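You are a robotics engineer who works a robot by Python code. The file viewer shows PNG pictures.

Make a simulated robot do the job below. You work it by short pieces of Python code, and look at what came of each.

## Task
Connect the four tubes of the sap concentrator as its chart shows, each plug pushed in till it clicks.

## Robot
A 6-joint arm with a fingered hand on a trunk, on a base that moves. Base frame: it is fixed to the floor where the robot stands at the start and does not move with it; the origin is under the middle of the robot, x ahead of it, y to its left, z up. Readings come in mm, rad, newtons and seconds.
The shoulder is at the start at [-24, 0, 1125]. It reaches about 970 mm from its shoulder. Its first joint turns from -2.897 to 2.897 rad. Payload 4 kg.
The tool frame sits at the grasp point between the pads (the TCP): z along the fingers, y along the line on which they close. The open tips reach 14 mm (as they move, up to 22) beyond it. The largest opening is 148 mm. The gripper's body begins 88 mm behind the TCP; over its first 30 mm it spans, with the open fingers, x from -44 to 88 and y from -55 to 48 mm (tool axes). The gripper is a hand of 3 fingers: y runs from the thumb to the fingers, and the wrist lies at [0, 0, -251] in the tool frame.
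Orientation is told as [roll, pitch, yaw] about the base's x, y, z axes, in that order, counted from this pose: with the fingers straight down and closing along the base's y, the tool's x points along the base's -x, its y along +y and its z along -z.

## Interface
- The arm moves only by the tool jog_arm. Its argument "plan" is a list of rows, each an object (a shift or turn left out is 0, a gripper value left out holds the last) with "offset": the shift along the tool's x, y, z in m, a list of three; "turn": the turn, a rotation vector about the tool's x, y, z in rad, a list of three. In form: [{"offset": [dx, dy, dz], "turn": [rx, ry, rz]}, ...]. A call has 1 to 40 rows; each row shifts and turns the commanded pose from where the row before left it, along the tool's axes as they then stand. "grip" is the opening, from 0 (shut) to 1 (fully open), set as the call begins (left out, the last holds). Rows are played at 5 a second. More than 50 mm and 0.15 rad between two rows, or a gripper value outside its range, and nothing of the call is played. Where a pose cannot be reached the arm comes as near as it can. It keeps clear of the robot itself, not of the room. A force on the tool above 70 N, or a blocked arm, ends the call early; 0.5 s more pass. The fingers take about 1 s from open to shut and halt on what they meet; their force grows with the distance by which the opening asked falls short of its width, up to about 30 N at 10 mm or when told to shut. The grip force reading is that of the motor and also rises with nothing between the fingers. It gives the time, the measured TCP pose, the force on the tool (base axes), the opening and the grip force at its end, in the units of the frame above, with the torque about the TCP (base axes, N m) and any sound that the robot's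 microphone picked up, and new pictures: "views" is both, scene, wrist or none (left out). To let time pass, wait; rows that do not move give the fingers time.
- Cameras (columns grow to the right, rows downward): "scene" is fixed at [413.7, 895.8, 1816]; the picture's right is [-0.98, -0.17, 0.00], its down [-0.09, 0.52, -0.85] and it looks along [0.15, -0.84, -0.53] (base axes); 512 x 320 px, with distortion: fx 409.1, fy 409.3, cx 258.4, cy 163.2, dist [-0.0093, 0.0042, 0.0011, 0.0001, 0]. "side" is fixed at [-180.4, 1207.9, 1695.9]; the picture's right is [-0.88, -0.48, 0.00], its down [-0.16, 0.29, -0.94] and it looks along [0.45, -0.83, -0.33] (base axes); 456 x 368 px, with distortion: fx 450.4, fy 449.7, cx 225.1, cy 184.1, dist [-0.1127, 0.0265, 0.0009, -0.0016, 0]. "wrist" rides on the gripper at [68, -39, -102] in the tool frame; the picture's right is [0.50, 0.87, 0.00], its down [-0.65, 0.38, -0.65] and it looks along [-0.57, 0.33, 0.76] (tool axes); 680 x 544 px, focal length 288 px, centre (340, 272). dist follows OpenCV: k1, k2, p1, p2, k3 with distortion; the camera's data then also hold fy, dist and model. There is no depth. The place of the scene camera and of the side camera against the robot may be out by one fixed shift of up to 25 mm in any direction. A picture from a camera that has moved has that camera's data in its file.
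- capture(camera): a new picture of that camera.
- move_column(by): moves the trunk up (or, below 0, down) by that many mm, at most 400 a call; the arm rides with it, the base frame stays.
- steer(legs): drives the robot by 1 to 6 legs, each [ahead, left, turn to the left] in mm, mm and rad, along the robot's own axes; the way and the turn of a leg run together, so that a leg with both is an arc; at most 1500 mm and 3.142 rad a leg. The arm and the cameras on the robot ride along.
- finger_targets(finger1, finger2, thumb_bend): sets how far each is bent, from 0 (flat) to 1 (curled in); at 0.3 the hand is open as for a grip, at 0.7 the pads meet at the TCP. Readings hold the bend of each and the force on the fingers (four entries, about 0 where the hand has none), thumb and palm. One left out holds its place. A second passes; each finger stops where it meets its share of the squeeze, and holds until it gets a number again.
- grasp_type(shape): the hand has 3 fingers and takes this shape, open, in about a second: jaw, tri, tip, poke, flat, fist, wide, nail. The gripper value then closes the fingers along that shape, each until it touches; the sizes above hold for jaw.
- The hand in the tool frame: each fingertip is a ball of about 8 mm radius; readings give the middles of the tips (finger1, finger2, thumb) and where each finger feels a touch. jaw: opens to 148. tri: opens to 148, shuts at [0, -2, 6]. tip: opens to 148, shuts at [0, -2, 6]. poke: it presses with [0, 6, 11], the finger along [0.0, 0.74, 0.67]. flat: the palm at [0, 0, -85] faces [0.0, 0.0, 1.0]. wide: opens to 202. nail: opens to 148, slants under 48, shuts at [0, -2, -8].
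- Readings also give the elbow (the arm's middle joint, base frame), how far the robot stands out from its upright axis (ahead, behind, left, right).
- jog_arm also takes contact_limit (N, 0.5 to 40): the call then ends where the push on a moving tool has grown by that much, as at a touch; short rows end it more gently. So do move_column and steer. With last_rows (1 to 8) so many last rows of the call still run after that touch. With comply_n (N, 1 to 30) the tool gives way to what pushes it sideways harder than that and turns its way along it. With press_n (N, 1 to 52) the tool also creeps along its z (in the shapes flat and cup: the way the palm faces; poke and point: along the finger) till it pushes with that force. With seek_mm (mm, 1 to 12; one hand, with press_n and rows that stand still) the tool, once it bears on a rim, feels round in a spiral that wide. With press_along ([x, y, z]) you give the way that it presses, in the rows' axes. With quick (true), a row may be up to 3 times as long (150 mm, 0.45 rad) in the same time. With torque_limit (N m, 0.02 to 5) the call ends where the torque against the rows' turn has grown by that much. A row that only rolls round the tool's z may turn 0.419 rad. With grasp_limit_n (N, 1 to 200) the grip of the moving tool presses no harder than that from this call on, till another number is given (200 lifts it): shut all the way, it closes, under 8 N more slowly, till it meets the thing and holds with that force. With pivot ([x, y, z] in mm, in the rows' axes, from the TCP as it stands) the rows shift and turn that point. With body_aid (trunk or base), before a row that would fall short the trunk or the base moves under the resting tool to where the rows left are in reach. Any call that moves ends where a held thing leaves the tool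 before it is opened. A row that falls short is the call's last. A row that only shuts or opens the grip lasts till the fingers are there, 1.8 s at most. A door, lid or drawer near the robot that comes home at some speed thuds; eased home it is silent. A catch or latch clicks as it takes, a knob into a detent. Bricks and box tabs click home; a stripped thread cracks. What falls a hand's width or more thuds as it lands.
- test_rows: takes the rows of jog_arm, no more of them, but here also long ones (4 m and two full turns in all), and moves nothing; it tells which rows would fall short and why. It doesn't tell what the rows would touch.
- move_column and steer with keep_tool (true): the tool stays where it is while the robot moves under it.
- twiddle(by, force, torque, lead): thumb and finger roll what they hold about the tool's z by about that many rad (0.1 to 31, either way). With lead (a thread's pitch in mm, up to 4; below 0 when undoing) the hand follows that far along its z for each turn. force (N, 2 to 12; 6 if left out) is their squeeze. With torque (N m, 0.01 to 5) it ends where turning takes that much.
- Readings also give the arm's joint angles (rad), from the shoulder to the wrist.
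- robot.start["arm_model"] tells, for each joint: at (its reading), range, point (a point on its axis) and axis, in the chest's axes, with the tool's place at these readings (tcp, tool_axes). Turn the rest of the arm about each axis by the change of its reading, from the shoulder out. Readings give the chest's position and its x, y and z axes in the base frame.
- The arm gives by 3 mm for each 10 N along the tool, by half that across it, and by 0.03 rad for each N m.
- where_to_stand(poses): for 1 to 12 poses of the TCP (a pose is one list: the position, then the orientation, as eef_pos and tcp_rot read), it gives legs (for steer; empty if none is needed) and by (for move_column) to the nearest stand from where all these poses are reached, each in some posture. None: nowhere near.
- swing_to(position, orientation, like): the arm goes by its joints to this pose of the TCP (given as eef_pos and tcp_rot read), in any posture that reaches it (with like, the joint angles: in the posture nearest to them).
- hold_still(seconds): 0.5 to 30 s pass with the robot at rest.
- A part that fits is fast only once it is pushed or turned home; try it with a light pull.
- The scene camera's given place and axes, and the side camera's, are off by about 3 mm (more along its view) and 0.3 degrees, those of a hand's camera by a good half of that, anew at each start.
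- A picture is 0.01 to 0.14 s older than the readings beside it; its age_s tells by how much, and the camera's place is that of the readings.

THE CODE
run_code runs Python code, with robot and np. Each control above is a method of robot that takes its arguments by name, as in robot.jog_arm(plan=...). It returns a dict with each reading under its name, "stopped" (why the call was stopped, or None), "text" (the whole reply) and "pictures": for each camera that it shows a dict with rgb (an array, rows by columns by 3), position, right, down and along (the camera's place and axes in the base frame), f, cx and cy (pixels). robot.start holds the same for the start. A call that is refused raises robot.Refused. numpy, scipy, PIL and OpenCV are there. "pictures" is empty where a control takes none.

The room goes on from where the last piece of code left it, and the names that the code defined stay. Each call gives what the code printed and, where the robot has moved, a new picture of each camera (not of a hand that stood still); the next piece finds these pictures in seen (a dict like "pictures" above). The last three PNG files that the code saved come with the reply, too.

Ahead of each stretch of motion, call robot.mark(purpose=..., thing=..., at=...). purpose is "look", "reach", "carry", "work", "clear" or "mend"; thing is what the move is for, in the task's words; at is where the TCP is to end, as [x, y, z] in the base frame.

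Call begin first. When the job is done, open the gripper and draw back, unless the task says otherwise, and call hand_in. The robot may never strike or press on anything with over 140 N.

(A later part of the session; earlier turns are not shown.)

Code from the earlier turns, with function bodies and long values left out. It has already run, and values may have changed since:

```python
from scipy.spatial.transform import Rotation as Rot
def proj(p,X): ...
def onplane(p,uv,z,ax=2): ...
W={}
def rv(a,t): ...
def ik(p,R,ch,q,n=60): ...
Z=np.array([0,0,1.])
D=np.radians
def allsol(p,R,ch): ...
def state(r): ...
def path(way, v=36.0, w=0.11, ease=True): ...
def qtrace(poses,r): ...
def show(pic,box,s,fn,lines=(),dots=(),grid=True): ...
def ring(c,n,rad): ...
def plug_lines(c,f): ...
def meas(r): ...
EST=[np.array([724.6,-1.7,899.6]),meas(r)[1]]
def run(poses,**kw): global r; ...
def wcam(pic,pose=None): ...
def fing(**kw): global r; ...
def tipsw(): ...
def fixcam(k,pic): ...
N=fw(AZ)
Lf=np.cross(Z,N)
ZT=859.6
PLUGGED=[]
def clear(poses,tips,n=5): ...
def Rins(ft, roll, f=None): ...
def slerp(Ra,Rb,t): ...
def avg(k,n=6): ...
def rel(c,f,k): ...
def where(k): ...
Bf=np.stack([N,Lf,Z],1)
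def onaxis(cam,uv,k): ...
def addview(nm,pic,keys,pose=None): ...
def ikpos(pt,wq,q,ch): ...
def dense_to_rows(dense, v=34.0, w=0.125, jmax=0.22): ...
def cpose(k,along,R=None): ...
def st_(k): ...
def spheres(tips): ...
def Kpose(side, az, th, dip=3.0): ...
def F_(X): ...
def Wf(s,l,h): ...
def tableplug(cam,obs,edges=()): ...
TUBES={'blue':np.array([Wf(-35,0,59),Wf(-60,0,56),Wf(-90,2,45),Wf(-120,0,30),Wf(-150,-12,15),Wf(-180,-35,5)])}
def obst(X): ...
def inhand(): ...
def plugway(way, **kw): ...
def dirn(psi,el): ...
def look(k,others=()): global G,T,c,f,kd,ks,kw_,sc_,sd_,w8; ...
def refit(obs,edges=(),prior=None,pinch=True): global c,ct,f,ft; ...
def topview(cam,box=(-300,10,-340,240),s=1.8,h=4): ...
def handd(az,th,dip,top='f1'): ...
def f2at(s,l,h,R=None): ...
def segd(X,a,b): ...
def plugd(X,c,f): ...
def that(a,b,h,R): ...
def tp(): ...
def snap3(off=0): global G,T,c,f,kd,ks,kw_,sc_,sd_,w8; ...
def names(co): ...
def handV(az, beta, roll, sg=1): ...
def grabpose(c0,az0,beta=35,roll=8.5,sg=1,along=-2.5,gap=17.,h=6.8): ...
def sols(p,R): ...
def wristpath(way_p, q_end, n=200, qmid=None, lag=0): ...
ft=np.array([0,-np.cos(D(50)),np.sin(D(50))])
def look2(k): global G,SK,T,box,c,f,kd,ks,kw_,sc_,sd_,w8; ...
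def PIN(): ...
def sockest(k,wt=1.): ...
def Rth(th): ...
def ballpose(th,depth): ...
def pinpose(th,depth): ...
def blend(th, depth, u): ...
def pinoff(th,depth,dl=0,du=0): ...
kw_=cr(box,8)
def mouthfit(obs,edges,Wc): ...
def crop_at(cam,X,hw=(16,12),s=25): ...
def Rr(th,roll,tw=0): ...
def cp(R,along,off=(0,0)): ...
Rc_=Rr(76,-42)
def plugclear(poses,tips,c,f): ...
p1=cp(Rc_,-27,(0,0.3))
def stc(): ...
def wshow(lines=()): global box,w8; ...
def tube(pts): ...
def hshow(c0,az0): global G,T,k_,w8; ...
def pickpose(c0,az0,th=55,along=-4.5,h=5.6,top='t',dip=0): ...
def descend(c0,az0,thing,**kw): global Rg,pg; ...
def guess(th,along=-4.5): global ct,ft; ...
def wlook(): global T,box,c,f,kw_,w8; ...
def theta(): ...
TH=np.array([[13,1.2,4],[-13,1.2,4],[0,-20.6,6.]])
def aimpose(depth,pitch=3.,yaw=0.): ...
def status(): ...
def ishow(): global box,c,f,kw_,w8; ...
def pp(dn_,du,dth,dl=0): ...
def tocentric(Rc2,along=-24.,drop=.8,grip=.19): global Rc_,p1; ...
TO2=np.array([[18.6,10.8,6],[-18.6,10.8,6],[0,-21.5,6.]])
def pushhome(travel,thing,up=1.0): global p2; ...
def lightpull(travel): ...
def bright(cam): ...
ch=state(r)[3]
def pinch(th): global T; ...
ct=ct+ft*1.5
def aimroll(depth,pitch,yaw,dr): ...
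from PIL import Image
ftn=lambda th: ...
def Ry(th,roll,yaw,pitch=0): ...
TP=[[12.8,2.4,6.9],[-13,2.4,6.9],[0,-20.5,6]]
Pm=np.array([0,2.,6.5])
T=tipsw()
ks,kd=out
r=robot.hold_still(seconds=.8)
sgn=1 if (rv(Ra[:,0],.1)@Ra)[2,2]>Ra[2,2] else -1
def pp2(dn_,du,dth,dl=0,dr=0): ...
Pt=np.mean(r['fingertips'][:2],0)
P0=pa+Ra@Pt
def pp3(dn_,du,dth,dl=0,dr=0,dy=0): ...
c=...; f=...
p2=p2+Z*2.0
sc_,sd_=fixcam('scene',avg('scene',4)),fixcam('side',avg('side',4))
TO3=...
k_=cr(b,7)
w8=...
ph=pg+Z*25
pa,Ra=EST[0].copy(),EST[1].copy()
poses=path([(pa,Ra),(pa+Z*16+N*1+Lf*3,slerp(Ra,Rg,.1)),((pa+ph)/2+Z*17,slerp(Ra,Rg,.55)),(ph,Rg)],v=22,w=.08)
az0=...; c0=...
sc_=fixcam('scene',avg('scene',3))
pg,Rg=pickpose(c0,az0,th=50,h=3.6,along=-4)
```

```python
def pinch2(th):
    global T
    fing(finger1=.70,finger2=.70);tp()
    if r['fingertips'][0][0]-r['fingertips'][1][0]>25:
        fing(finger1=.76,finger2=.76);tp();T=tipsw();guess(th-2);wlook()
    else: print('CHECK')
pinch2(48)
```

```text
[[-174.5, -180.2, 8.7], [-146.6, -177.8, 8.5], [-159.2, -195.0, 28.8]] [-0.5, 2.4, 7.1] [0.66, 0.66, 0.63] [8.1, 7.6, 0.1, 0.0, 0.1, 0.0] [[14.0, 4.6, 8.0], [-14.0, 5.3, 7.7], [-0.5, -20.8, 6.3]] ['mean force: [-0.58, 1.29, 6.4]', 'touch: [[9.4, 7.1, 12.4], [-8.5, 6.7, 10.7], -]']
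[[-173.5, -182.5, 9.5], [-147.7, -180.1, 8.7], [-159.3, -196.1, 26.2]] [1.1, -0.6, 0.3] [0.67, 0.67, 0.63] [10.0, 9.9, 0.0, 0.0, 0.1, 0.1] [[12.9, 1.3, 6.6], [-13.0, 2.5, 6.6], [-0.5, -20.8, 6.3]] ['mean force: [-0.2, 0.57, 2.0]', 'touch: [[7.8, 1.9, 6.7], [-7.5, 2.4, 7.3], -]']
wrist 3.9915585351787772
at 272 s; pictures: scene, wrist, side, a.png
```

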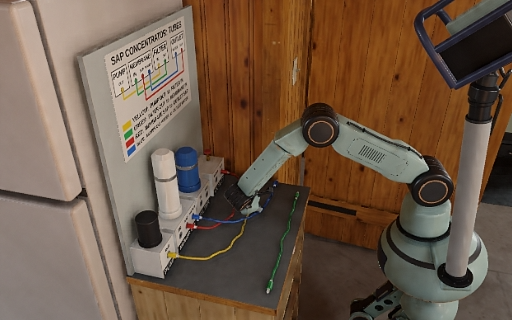

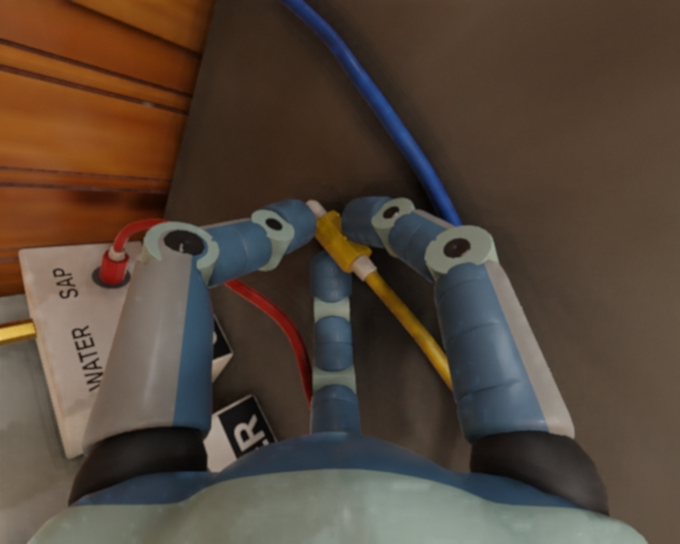

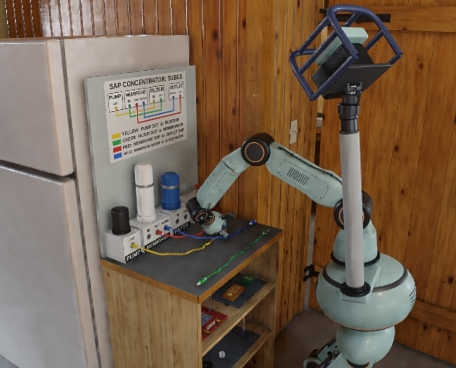

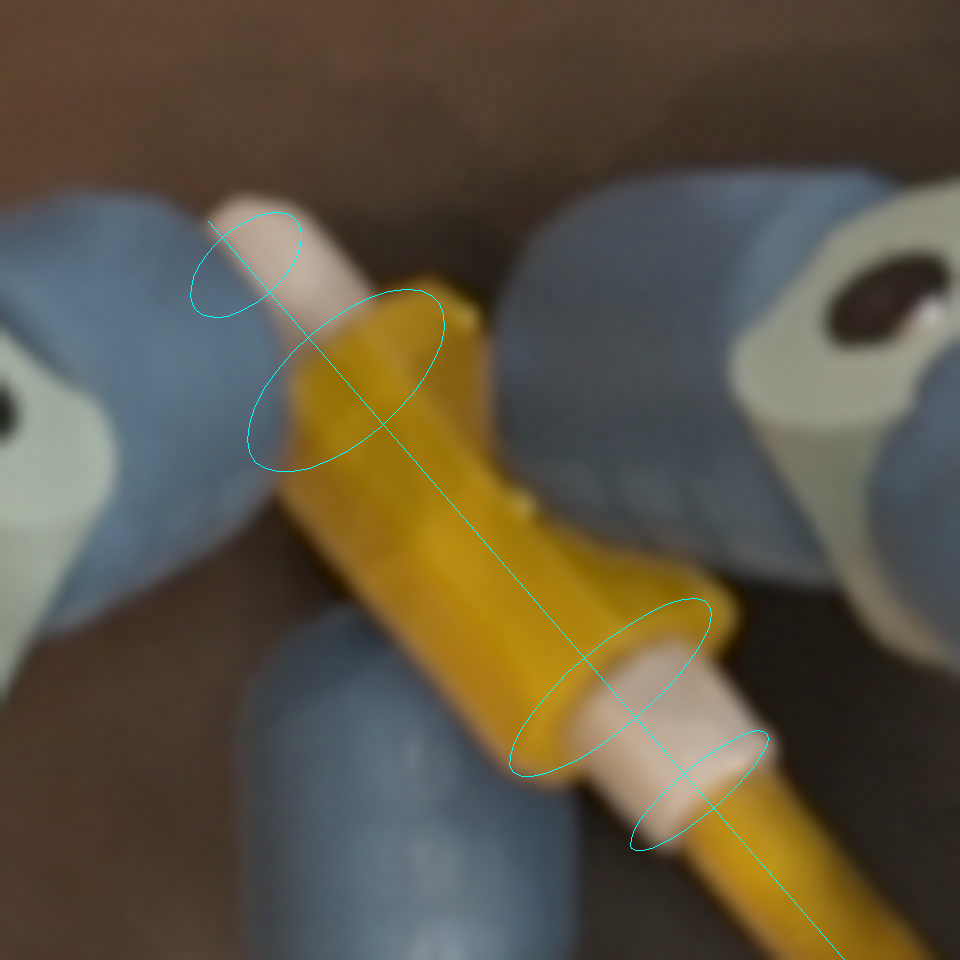

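```python
refit([(w8,kw_(262,248),'ball',.9),(w8,kw_(630,690),'rear',1.),(w8,kw_(718,795),'collar',1.)],
      edges=[(w8,kw_(280,495),7.7,.3),(w8,kw_(520,778),7.7,.3),(w8,kw_(738,600),7.7,.3),(w8,kw_(470,305),7.7,.3)],prior=(2,.06))
print(F_(c),theta());K='fin'
del TUBES['yel']
Wn=W[K].copy()
for ro in(10,0,-10,-20):
    o=[]
    for th_,yaw,al in((46,-6,-42),(46,0,-28),(56,2,-24),(76,0,-24)):
        R_=Ry(th_,ro,yaw);p_=Wn+N*al-R_@Pm
        o.append(([x.round(2)[3:] for x in allsol(p_,R_,ch) if x[2]>0],clear([(p_,R_)],TP if th_<70 else TO2,2)))
    print(ro);[print('  ',x) for x in o]
```

```text
plug [ 665.38 -316.86  868.19] az -92.5 el 3.6 sd [0.55 0.51 0.88] [1.05 1.57] res [-0.9   1.12 -0.44 -0.15  0.03  0.1   0.85 -0.07  0.36 -0.51  0.83 -0.58  0.21  0.11 -0.33  0.22 -0.16  0.36 -0.46]
tool [ 0.72 -0.44 10.14] [ 0.02 -0.71  0.7 ] along [-3.78 -4.35] off-chord 0.4
[-161.53 -185.64    8.59] 44.43411101036248
10
   ([array([3.02, 0.26, 0.34]), array([-0.12, -0.26, -2.8 ])], [('box', (18.6, 'thtip')), ('tube blue', (25.0, 'f2pip'))])
   ([array([-0.57, -0.26, -2.46]), array([2.57, 0.26, 0.68])], [('box', (4.2, 'thtip')), ('blue', (18.0, 'thtip'))])
   ([array([2.85, 0.52, 0.39]), array([-0.29, -0.52, -2.76])], [('box', (3.2, 'thtip')), ('blue', (17.1, 'thtip'))])
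   ([array([3.13, 1.07, 0.19]), array([-0.01, -1.07, -2.95])], [('tube blue', (9.3, 'f2pip')), ('box', (10.2, 'thtip'))])
0
   ([array([-2.57,  0.26, -0.42]), array([ 0.57, -0.26,  2.72])], [('tube blue', (17.1, 'f2pip')), ('box', (18.3, 'thtip'))])
   ([array([-2.99,  0.2 , -0.12]), array([ 0.16, -0.2 ,  3.03])], [('box', (4.2, 'thtip')), ('blue', (19.1, 'thtip'))])
   ([array([3.14, 0.49, 0.01]), array([-0.  , -0.49, -3.13])], [('box', (3.3, 'thtip')), ('tube blue', (17.9, 'f2pip'))])
   ([array([-3.08,  1.06, -0.01]), array([ 0.06, -1.06,  3.13])], [('box', (10.2, 'thtip')), ('tube red', (10.5, 'f2prox'))])
-10
   ([array([-2.11,  0.36, -0.95]), array([ 1.03, -0.36,  2.19])], [('tube blue', (10.2, 'f2pip')), ('box', (18.0, 'thtip'))])
   ([array([ 0.8 , -0.28,  2.31]), array([-2.34,  0.28, -0.83])], [('box', (4.2, 'thtip')), ('tube blue', (14.6, 'f2pip'))])
   ([array([-2.86,  0.52, -0.37]), array([ 0.29, -0.52,  2.77])], [('box', (3.4, 'thtip')), ('tube blue', (14.7, 'f2pip'))])
   ([array([-3.01,  1.07, -0.22]), array([ 0.14, -1.07,  2.93])], [('tube red', (4.6, 'f2prox')), ('tube blue', (7.1, 'f2root'))])
-20
   ([array([ 1.25, -0.5 ,  1.9 ]), array([-1.89,  0.5 , -1.25])], [('tube blue', (5.3, 'f2pip')), ('tube red', (15.3, 'f2pip'))])
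   ([array([ 1.08, -0.42,  1.95]), array([-2.06,  0.42, -1.19])], [('box', (4.2, 'thtip')), ('tube blue', (10.9, 'f2pip'))])
   ([array([-2.62,  0.59, -0.69]), array([ 0.52, -0.59,  2.45])], [('box', (3.5, 'thtip')), ('tube blue', (14.6, 'f2pip'))])
   ([array([-2.94,  1.08, -0.42]), array([ 0.21, -1.08,  2.72])], [('tube red', (-0.0, 'f2prox')), ('tube blue', (3.3, 'f2root'))])
at 272 s; pictures: none, as the robot has not moved
```

```python
Rg_=Rins(ft,D(-9),dirn(-3,0));pe=Wn-N*4.2-dirn(-6,0)*9-Rg_@(ct+23.8*ft)
qe=[x for x in allsol(pe,Rg_,ch) if x[4]<0 and x[2]>0][0];print(qe.round(2))
pa=EST[0]
def tcp_at(s,l,h): return Wf(s,l,h)
off=F_(pe)
print(F_(pa),off)
dense=wristpath(([pa,Wf(-155,-172,34),Wf(-122,-146,57),Wf(-78,-101,66),pe],[0,.14,.4,.75,1]),qe[3:])
poses=dense_to_rows(dense,v=22,w=.105);print(len(poses),np.linalg.norm(poses[-1][0]-pe),Rot.from_matrix(poses[-1][1].T@Rg_).magnitude())
def plist(poses):
  for p_,R_ in poses:
    f_=R_@ft;print(F_(p_+R_@ct).round(0),'yaw %.0f pitch %.0f roll %.0f'%(np.degrees(np.arctan2(f_@Lf,f_@N)),np.degrees(np.arcsin(f_[2])),-np.degrees(np.arcsin(R_[2,0]))),clear([(p_,R_)],r['fingertips'],2))
plist(poses)
```

```text
[-0.05  0.64  1.77  1.   -0.29  2.15]
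[-161.26 -177.78   15.05] [-44.68 -73.32  65.69]
17 0.0009840956025055313 0.0019630052489390715
[-161. -185.   12.] yaw -86 pitch 4 roll -0 [('table', (2.9, 'f2tip')), ('tube blue', (3.0, 'f1mid'))]
[-159. -184.   18.] yaw -82 pitch 4 roll -1 [('tube red', (8.3, 'f2pip')), ('table', (9.1, 'f2tip'))]
[-155. -181.   26.] yaw -76 pitch 4 roll -1 [('tube red', (13.7, 'f2pip')), ('table', (16.9, 'f2tip'))]
[-149. -176.   33.] yaw -71 pitch 4 roll -2 [('tube red', (18.0, 'f2pip')), ('table', (23.6, 'f2tip'))]
[-141. -170.   39.] yaw -65 pitch 4 roll -2 [('tube red', (21.5, 'f2pip')), ('table', (30.1, 'f2tip'))]
[-131. -163.   45.] yaw -59 pitch 4 roll -2 [('tube red', (23.2, 'f2tip')), ('table', (35.8, 'f2tip'))]
[-121. -155.   50.] yaw -54 pitch 4 roll -3 [('tube red', (23.8, 'f2tip')), ('tube blue', (38.8, 'f2pip'))]
[-112. -147.   52.] yaw -48 pitch 4 roll -3 [('tube red', (25.1, 'f2tip')), ('tube blue', (36.9, 'f2pip'))]
[-103. -139.   55.] yaw -42 pitch 3 roll -4 [('tube red', (27.6, 'f2tip')), ('tube blue', (34.6, 'f2pip'))]
[ -94. -129.   57.] yaw -37 pitch 3 roll -4 [('tube red', (28.9, 'f2pip')), ('tube blue', (32.0, 'f2pip'))]
[ -86. -120.   58.] yaw -31 pitch 3 roll -5 [('tube red', (28.6, 'f2pip')), ('tube blue', (28.9, 'f2pip'))]
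[ -76. -110.   59.] yaw -25 pitch 2 roll -6 [('tube blue', (25.7, 'f2pip')), ('tube red', (27.7, 'f2pip'))]
[ -67. -101.   59.] yaw -20 pitch 2 roll -7 [('tube blue', (21.9, 'f2pip')), ('tube red', (26.3, 'f2pip'))]
[-58. -92.  59.] yaw -14 pitch 1 roll -8 [('tube blue', (18.2, 'f2pip')), ('tube red', (24.9, 'f2pip'))]
[-48. -84.  59.] yaw -9 pitch 1 roll -9 [('tube blue', (14.6, 'f2pip')), ('tube red', (23.9, 'f2pip'))]
[-41. -78.  59.] yaw -5 pitch 0 roll -10 [('tube blue', (12.3, 'f2pip')), ('box', (19.7, 'thtip'))]
[-37. -75.  59.] yaw -3 pitch 0 roll -10 [('tube blue', (11.3, 'f2pip')), ('box', (16.3, 'thtip'))]
at 272 s; pictures: none, as the robot has not moved
```

```python
robot.mark(purpose='carry',thing='yellow tube plug',at=[float(x) for x in pe])
run(poses);tp();look2('fin')
```

```text
[[-41.8, -88.0, 62.8], [-41.9, -62.6, 57.3], [-25.8, -72.4, 75.9]] [-1.2, -0.2, -0.4] [0.67, 0.67, 0.63] [9.6, 9.5, 0.0, 0.0, 0.0, 0.0] [[12.9, 1.3, 6.6], [-13.0, 2.5, 6.6], [-0.5, -20.8, 6.3]] ['touch: [[8.0, 2.6, 6.8], [-7.9, 2.9, 7.0], -]']
wrist 2.2757578215109575
fin [-0.   -0.28  0.77] (43, array([ 0.28, -0.77, 11.94]), np.float64(0.07))
scene 0.7975728352864583
side 0.8096078057462497
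at 276 s; pictures: scene, wrist, side, a.png, b.png, c.png
```

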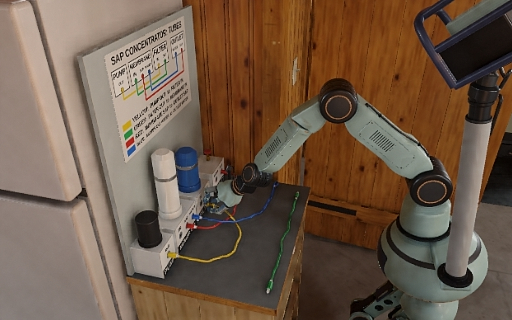

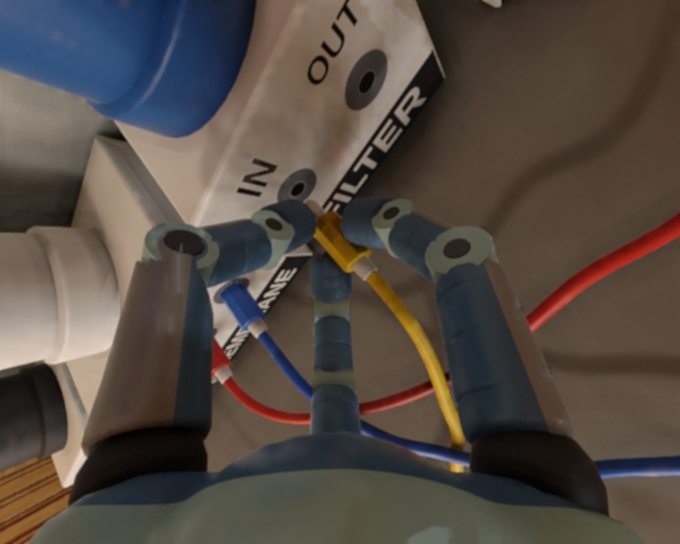

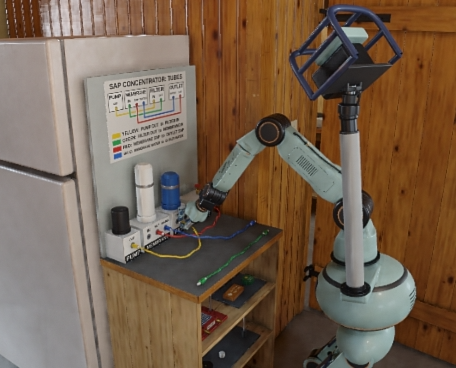

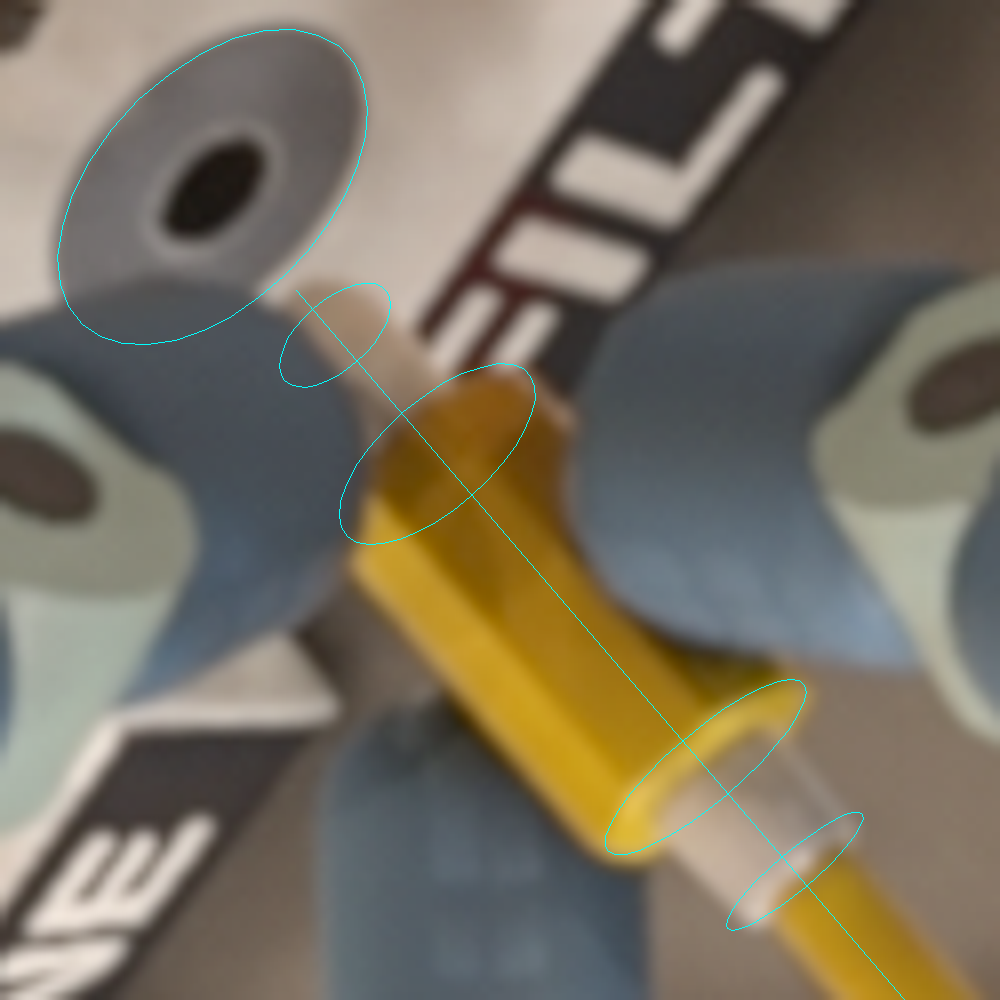

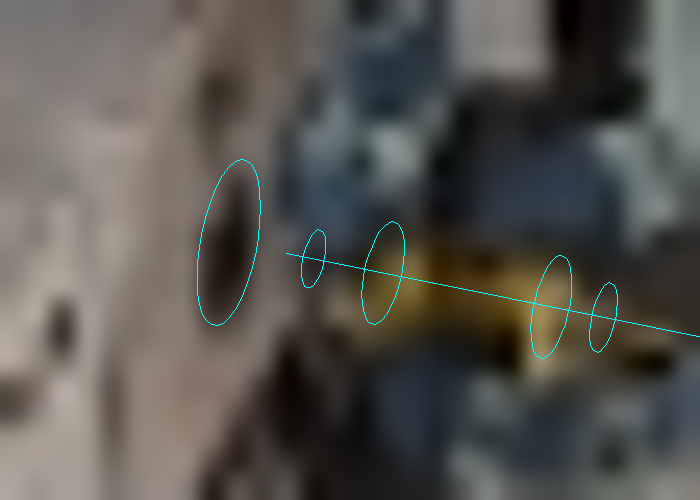

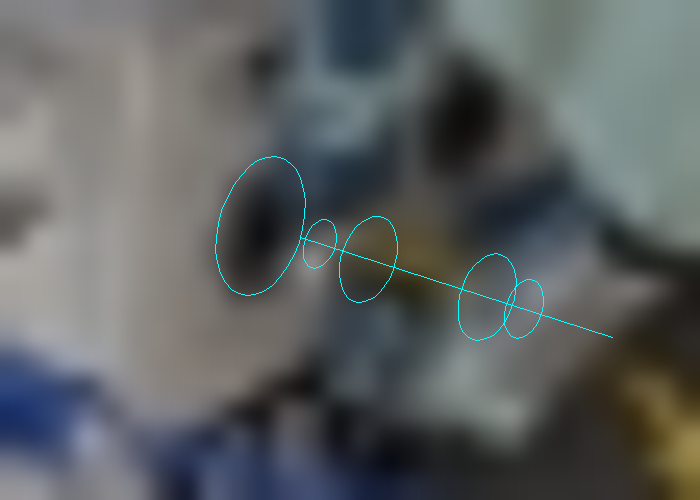

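```python
refit([(w8,kw_(338,325),'ball',.9),(w8,kw_(710,775),'rear',1.),(w8,kw_(800,875),'collar',1.),(sc_,ks(555,318),'rear',1.),(sd_,kd(314,255),'ball',1.)],
      edges=[(w8,kw_(352,575),7.7,.3),(w8,kw_(598,858),7.7,.3),(w8,kw_(808,685),7.7,.3),(w8,kw_(570,415),7.7,.3)],prior=(1.2,.05))
rel(c,f,K);print(theta());Wn=sockest(K);print((Wn-W[K])@Bf)
f_m,R_m=f.copy(),EST[1].copy()
B=(c+23.8*f-Wn)@Bf;print('ball',B+[4.2,0,0])
y0=np.degrees(np.arcsin(f@Lf));p0=np.degrees(np.arcsin(f[2]))
poses=[]
for d,u in((-7,.3),(-4,.65),(-1.5,.9),(.6,1),(2.6,1),(4.4,1),(6,1)):
    p_,R_=aimroll(d,p0*(1-u)-.5*u,y0*(1-u),-1.5*u);poses.append((p_+Z*.5+(Lf*B[1]+Z*B[2])*max(0,1-u*1.15),R_))
print(clear(poses,r['fingertips'],3),ik(poses[-1][0],poses[-1][1],ch,np.array(state(r)[2]))[0].round(2))
robot.mark(purpose='work',thing='yellow tube plug',at=[float(x) for x in poses[-1][0]])
run(poses,contact_limit=4);status();ishow()
pm,Rm=meas(r);print('pinch',((pm+Rm@np.mean(r['fingertips'][:2],0)-Wn)@Bf).round(1))
```

```text
plug [ 797.71 -216.75  918.69] az -8.0 el 1.8 sd [0.4  0.29 0.75] [0.8  1.59] res [-1.21  1.46 -0.67 -0.19 -0.42  0.73 -0.18 -0.3   0.23 -0.58  1.46 -0.23 -0.44 -0.34  0.61 -0.27  0.07  0.19  0.02  0.23  0.01  0.21 -0.55]
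tool [ 0.44 -0.48 10.09] [ 0.04 -0.73  0.68] along [-4.07 -5.03] off-chord 0.1
tip: depth -9.1 left 0.5 up 1.0 | yaw -3.5 pitch 1.8
43.00056286999435
[ 0.39 -0.09  0.26]
ball [-9.46  0.87  0.59]
[('box', (0.7, 'thtip')), ('tube blue', (13.2, 'f2pip')), ('blue', (17.9, 'thtip'))] [-0.03  0.66  1.69  1.19 -0.22  1.87]
ball: depth 5.2 left -0.2 up 2.0 F [-2.52  0.1  -0.4 ] [9.8, 10.1, 0.0, 0.0, 0.1, 0.0] [[13.0, 2.9, 6.3], [-12.4, 2.8, 6.7], [-0.5, -20.8, 6.3]] ['touch: [[7.9, 3.4, 7.6], [-7.7, 3.7, 7.0], -]']
wrist 9.115264561707036
pinch [-27.7  -0.2   2.5]
at 277 s; pictures: scene, wrist, side, a.png
```

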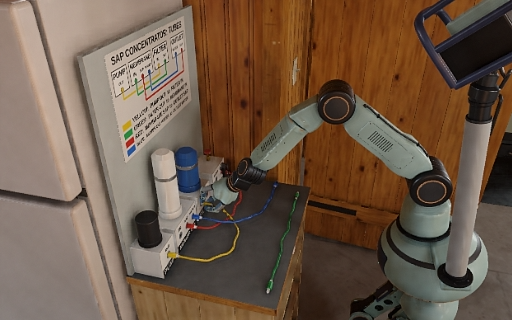

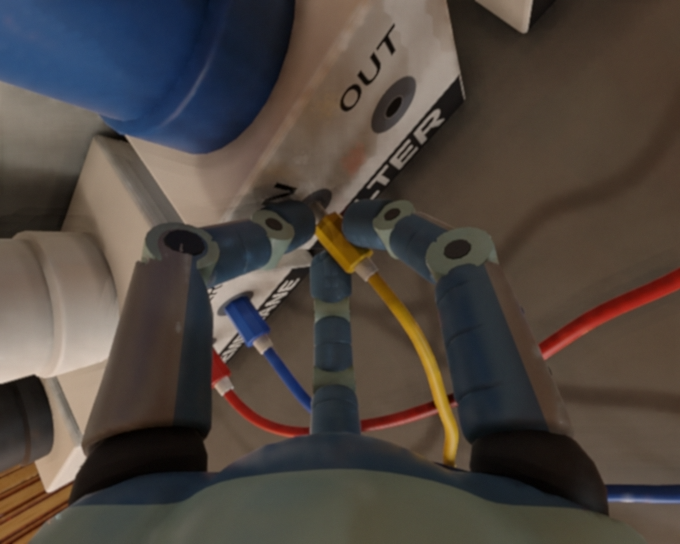

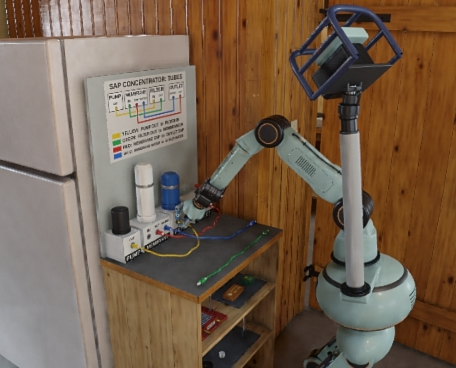

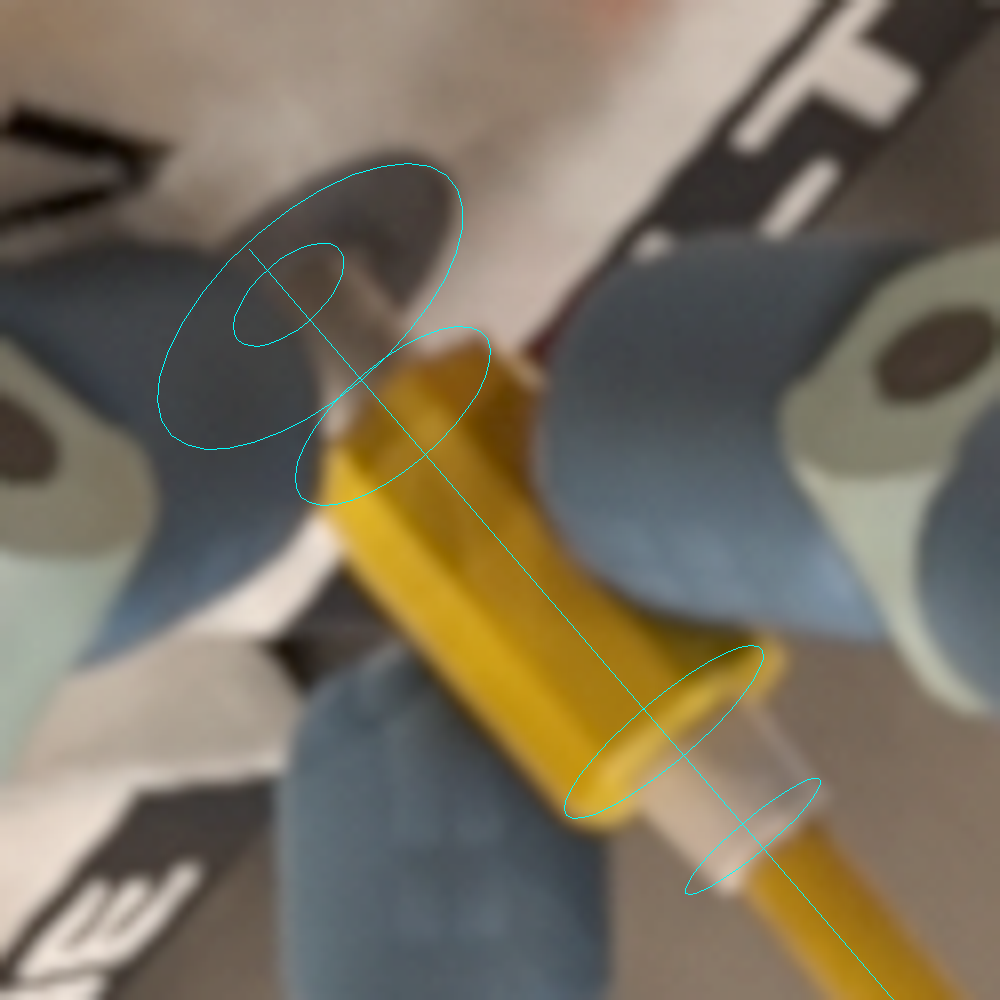

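```python
def zoomstem():
    a8=avg('wrist',5);im=a8['rgb'].astype(float);wz=wcam(a8,meas(r))
    u,v=proj(wz,Wn)[0].round().astype(int);b=(u-22,v-22,u+23,v+23);sub=im[b[1]:b[3],b[0]:b[2]];lo,hi=np.percentile(sub,2),np.percentile(sub,85)
    wz['rgb']=(np.clip((im-lo*.8)/(hi-lo*.8),0,1)**.8*255).astype(np.uint8)
    show(wz,b,18,'b.png',[ring(Wn,N,11.7),ring(Wn,N,4.2),np.array([Wn+Z*8,Wn+Z*11.5])])
zoomstem()
```

```text
wrist 3.2716416162053057
at 277 s; pictures: b.png
```

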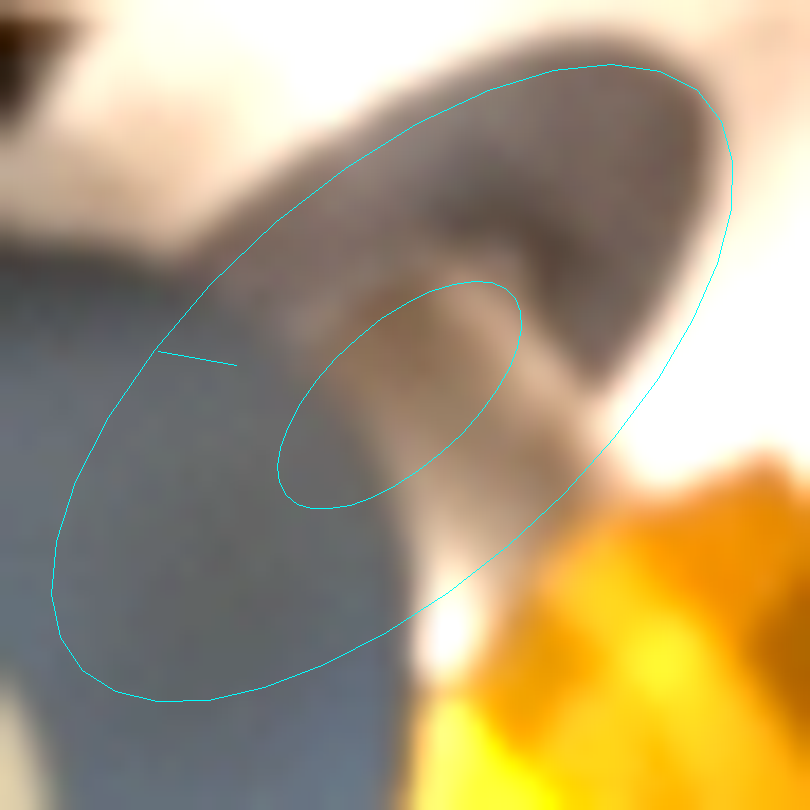

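```python
def throat(thing,dth=13.,adv=5.8,du=-.3,dl=0.,dr=-2.,dy=0.,lim=6.5):
    global pa,Ra,Pt,P0,sgn,poses
    pa,Ra=EST[0].copy(),EST[1].copy();Pt=np.mean(r['fingertips'][:2],0);P0=pa+Ra@Pt
    sgn=1 if (rv(Ra[:,0],.1)@Ra)[2,2]>Ra[2,2] else -1
    poses=[pp3(adv*a,du*b,dth*b,dl*b,dr*b,dy*b) for a,b in((.03,.18),(.12,.42),(.28,.66),(.47,.85),(.66,.96),(.84,1),(1,1))]
    q_=np.array(state(r)[2])
    for p_ in poses: q_=ik(p_[0],p_[1],ch,q_)[0]
    print(q_.round(2),clear(poses,r['fingertips'],3))
    robot.mark(purpose='work',thing=thing,at=[float(x) for x in poses[-1][0]])
    run(poses,contact_limit=lim);stc();ishow()
    pm,Rm=meas(r);print('pinch',((pm+Rm@np.mean(r['fingertips'][:2],0)-Wn)@Bf).round(1))
    if not r['stopped']: EST[:]=[poses[-1][0],poses[-1][1]]
throat('yellow tube plug')
```

```text
[-0.03  0.7   1.81  0.41 -0.5   2.62] [('box', (-0.8, 'thtip')), ('tube blue', (14.9, 'f2pip')), ('blue', (17.1, 'thtip'))]
tips at [-22.6   1.9   3.6] F [-7.04 -1.06  0.  ] [11.3, 10.5, 0.0, 0.0, 0.0, 0.2] [[13.4, 4.6, 7.7], [-13.0, 4.2, 7.5], [-0.5, -20.8, 6.3]] ['touch: [[9.1, 4.9, 7.0], [-8.4, 5.2, 6.8], -]']
wrist 2.905245278258362
pinch [-23.7   0.6  -0.8]
at 279 s; pictures: scene, wrist, side, a.png
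```

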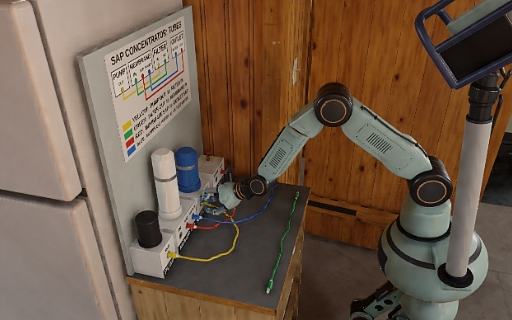

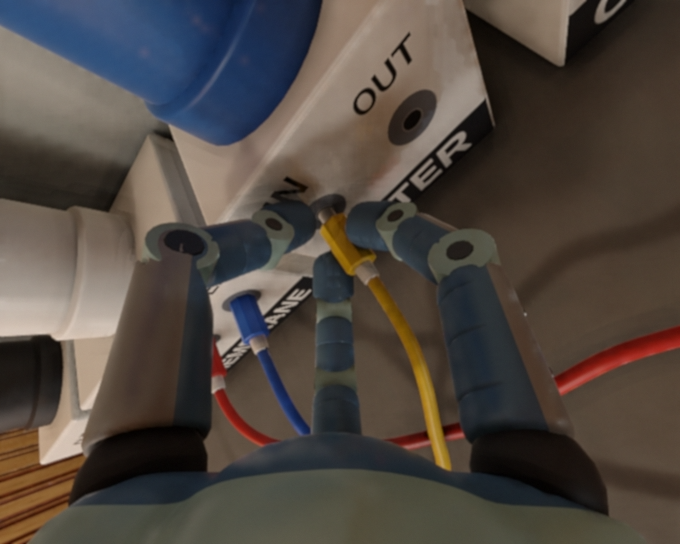

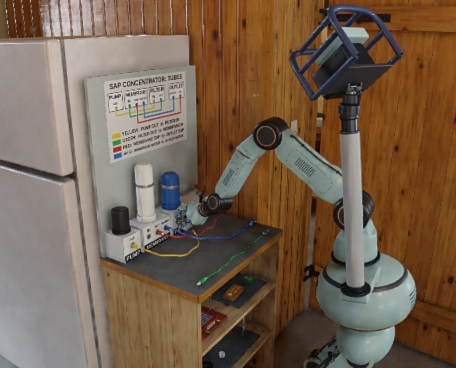

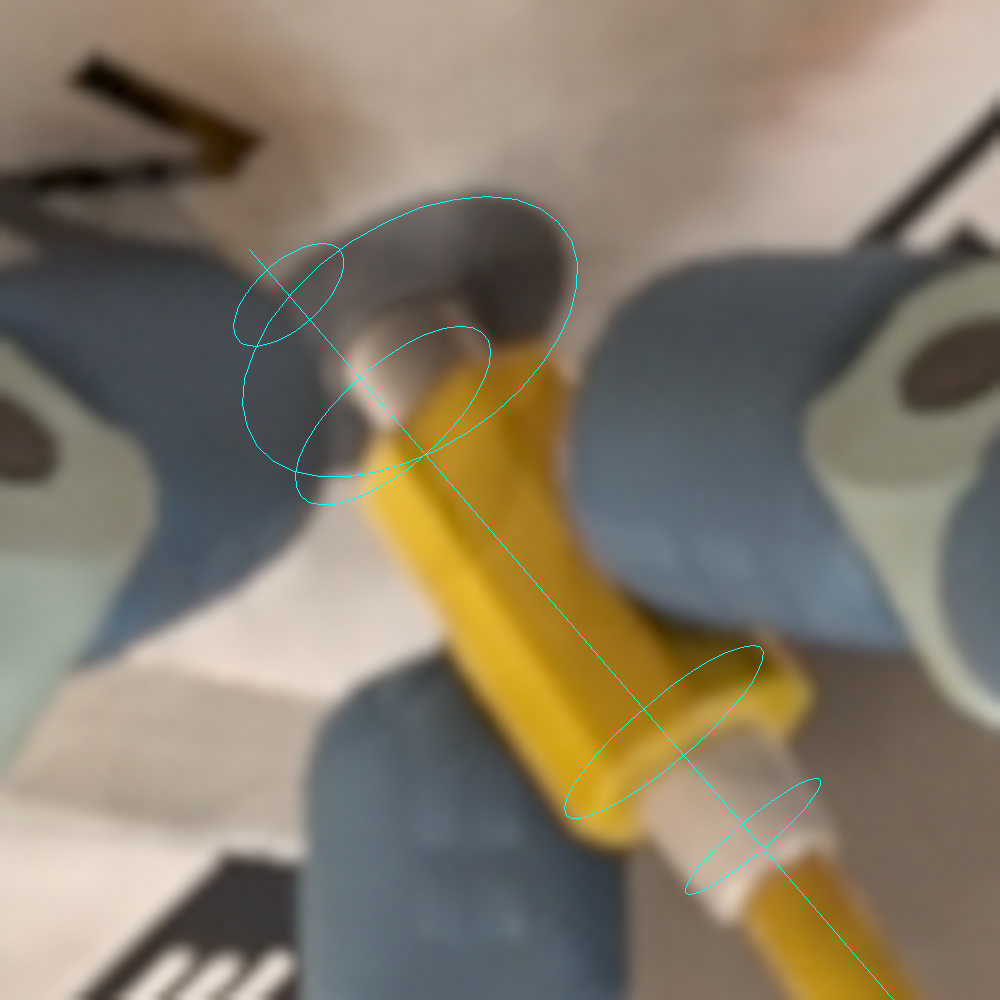

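```python
poses=tocentric(Rr(75,-12),along=-24.5,drop=.2);q_=np.array(state(r)[2])
for p_ in poses: q_=ik(p_[0],p_[1],ch,q_)[0]
print(q_.round(2),clear(poses,TO2,4),plugclear(poses,TO2,Wn-N*19.5,N))
if abs(q_[5])<2.98:
    robot.mark(purpose='reach',thing='yellow tube plug',at=[float(x) for x in p1])
    run(poses,grip=.19);stc();wshow(plug_lines(Wn-N*19.3,N))
```

```text
[-0.01  0.83  1.9   0.16 -1.05  2.88] [('box', (2.9, 'thtip')), ('tube red', (2.9, 'f2prox')), ('tube blue', (6.1, 'f2root')), ('blue', (20.1, 'thtip'))] [np.float64(4.2), np.float64(4.6), np.float64(5.2), np.float64(5.4), np.float64(5.2), np.float64(5.4)]
tips at [-24.1   0.6  -0.2] F [ 0.41 -0.07  0.5 ] [0.1, 0.1, 0.0, 0.0, 0.0, 0.0] [[18.7, 11.1, 6.0], [-19.9, 9.0, 6.4], [-0.1, -22.4, 6.0]] []
wrist 5.064900519031142
at 281 s; pictures: scene, wrist, side, a.png
```

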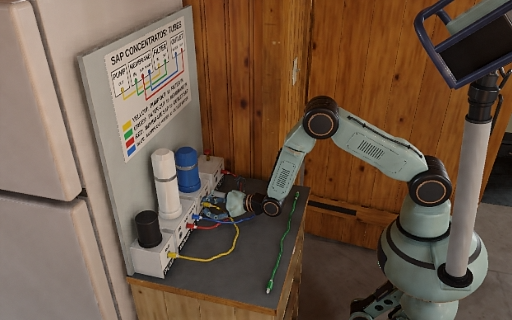

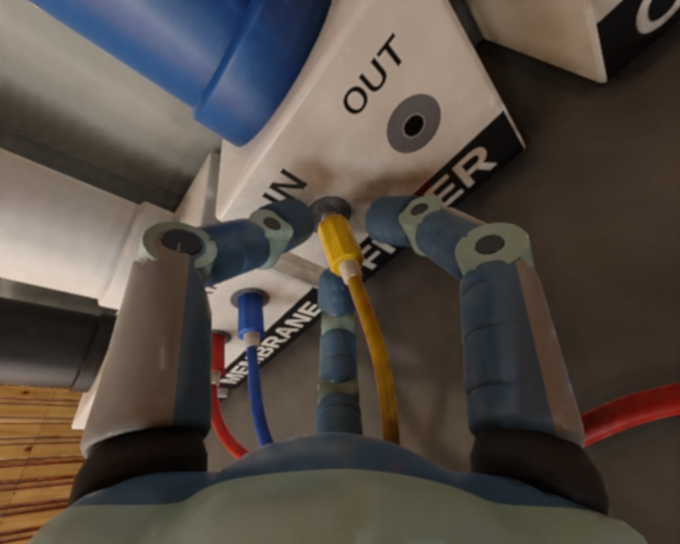

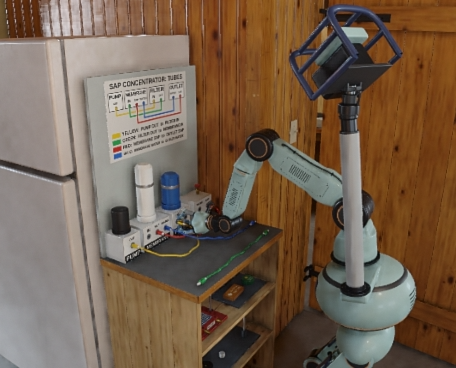

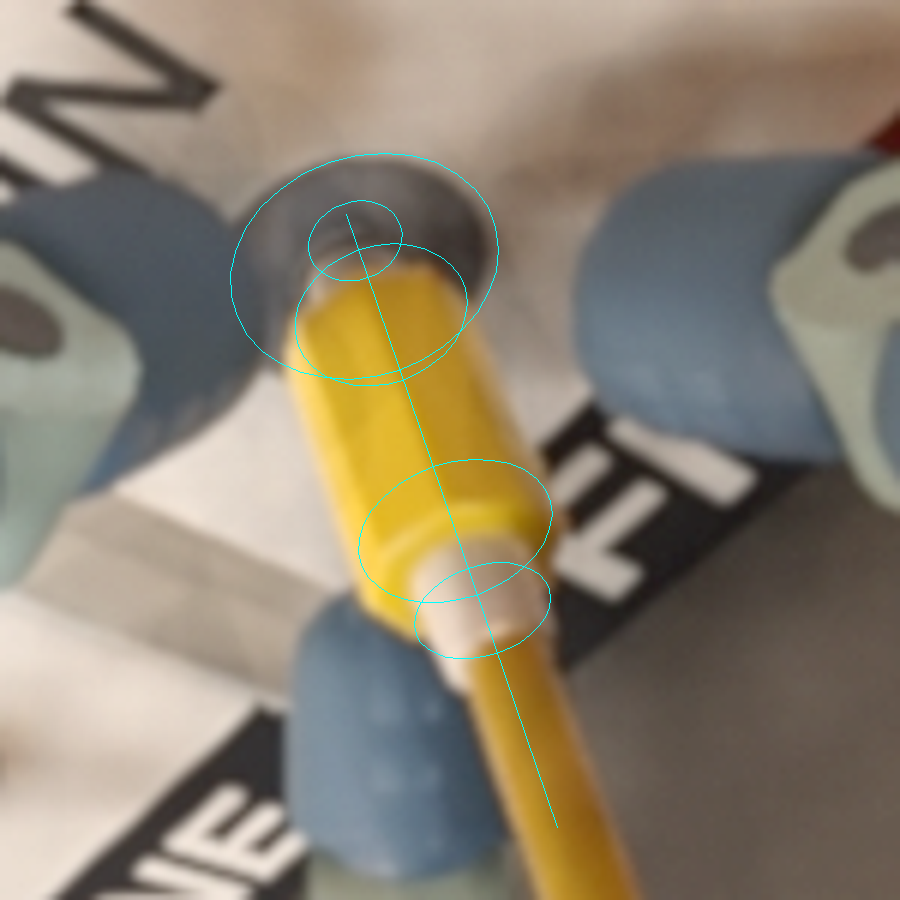

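```python
def pushhome2(thing,up=2.2,up2=1.5,tr=14.):
    global p2,ptop
    p2=p1+Z*up
    robot.mark(purpose='work',thing=thing,at=[float(x) for x in p2+N*tr+Z*up2])
    run([(p1,Rc_),(p1+Z*up/2,Rc_),(p2,Rc_),(p2,Rc_)],grip=0);EST[:]=[p2,Rc_];stc()
    if min(r['finger forces'][j] for j in (0,1))<12 or np.linalg.norm(r['wrist_force'])>8: print('CHECK');return False
    n=7;run([(p2+N*tr*d+Z*up2*min(1,d*1.5),Rc_) for d in np.linspace(0,1,n+1)[1:]],contact_limit=25);stc()
    if not r['stopped']: EST[:]=[p2+N*tr+Z*up2,Rc_]
    return 'snap' in r['text']
ok=pushhome2('yellow tube plug');print(ok);wshow(plug_lines(Wn-N*13,N))
```

```text
tips at [-23.    0.7   1.5] F [-0.39  1.17  0.2 ] [14.1, 16.1, 0.0, 0.0, 14.7, 0.1] [[10.6, 6.6, 5.4], [-11.9, 6.8, 6.1], [-0.1, -12.9, 4.8]] ['touch: [[6.9, 3.2, 5.2], [-8.3, 4.3, 4.4], [-1.3, -7.8, 8.1]]']
tips at [-15.    0.6   3. ] F [-8.18  0.76 -2.  ] [28.7, 31.1, 0.0, 0.0, 26.6, 0.0] [[10.6, 6.6, 5.4], [-11.9, 6.8, 6.1], [0.4, -11.2, 4.3]] ['touch: [[6.8, 4.5, 5.5], [-8.1, 4.7, 5.6], [-0.8, -5.8, 4.7]]', 'heard: snap']
True
wrist 1.3149068267012687
at 284 s; pictures: scene, wrist, side, a.png
```

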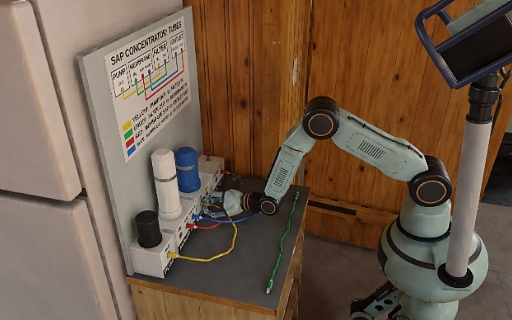

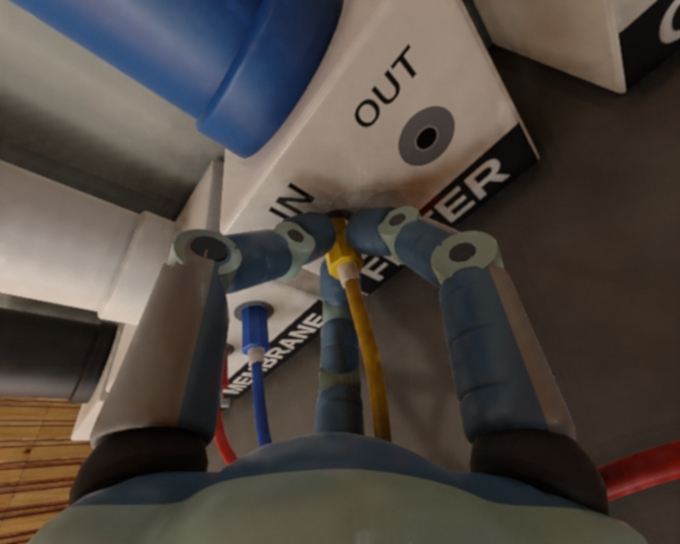

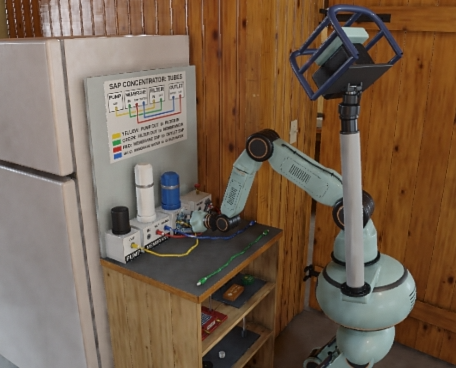

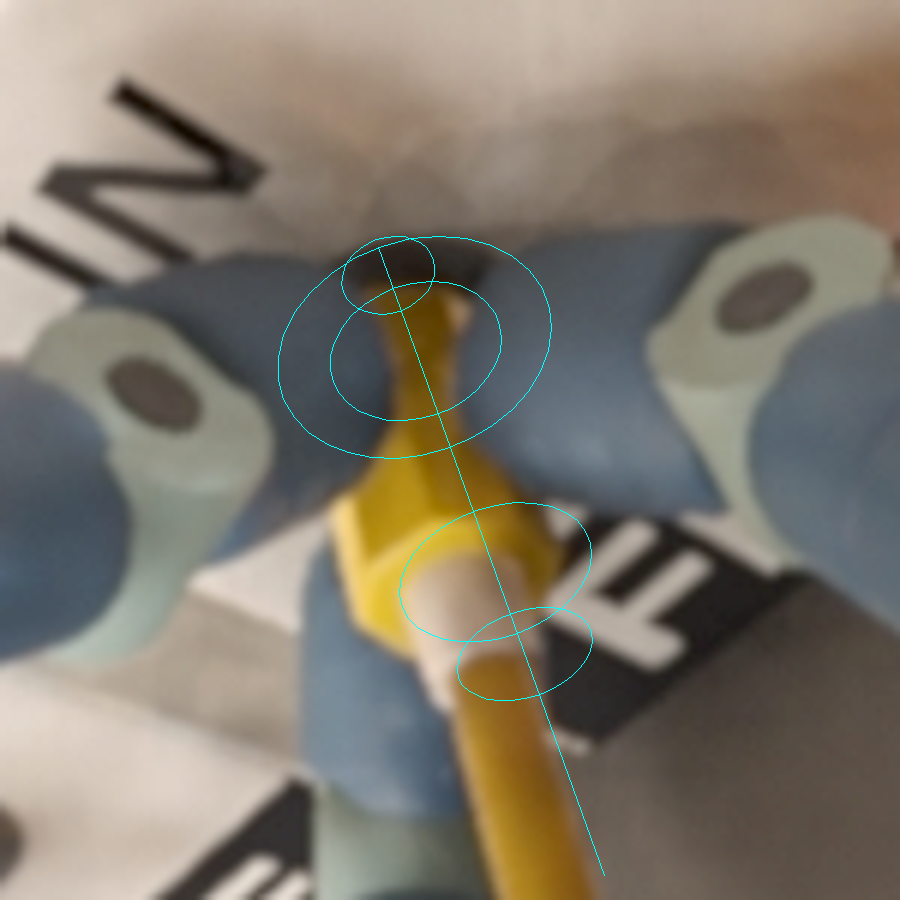

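```python
def pull(thing,back):
    pa=EST[0].copy();pe=pa-N*back-Z*.8
    robot.mark(purpose='work',thing=thing,at=[float(x) for x in pe])
    run([(pa+(pe-pa)*u,Rc_) for u in (.35,.7,.93,1)]);stc();EST[:]=[pe,Rc_]
pull('yellow tube plug',7.3);PLUGGED.append('fin')
sc_,sd_=fixcam('scene',avg('scene',4)),fixcam('side',avg('side',4))
Image.fromarray(topview(sc_,(-360,10,-390,240),1.7)).save('a.png');Image.fromarray(topview(sd_,(-360,10,-390,240),1.7)).save('b.png')
show(sc_,(160,160,300,290),7,'c.png')
```

```text
tips at [-15.7  -0.1   1.9] F [ 3.75  2.   -0.4 ] [22.0, 25.6, 0.0, 0.0, 21.3, 0.0] [[10.6, 6.6, 5.4], [-11.9, 6.8, 6.1], [-0.1, -12.3, 4.9]] ['touch: [[5.6, 3.5, 5.6], [-8.2, 4.7, 4.9], [-0.5, -7.2, 6.0]]']
scene 0.7986368815104167
side 0.812480136028477
at 285 s; pictures: scene, wrist, side, a.png, b.png, c.png
```

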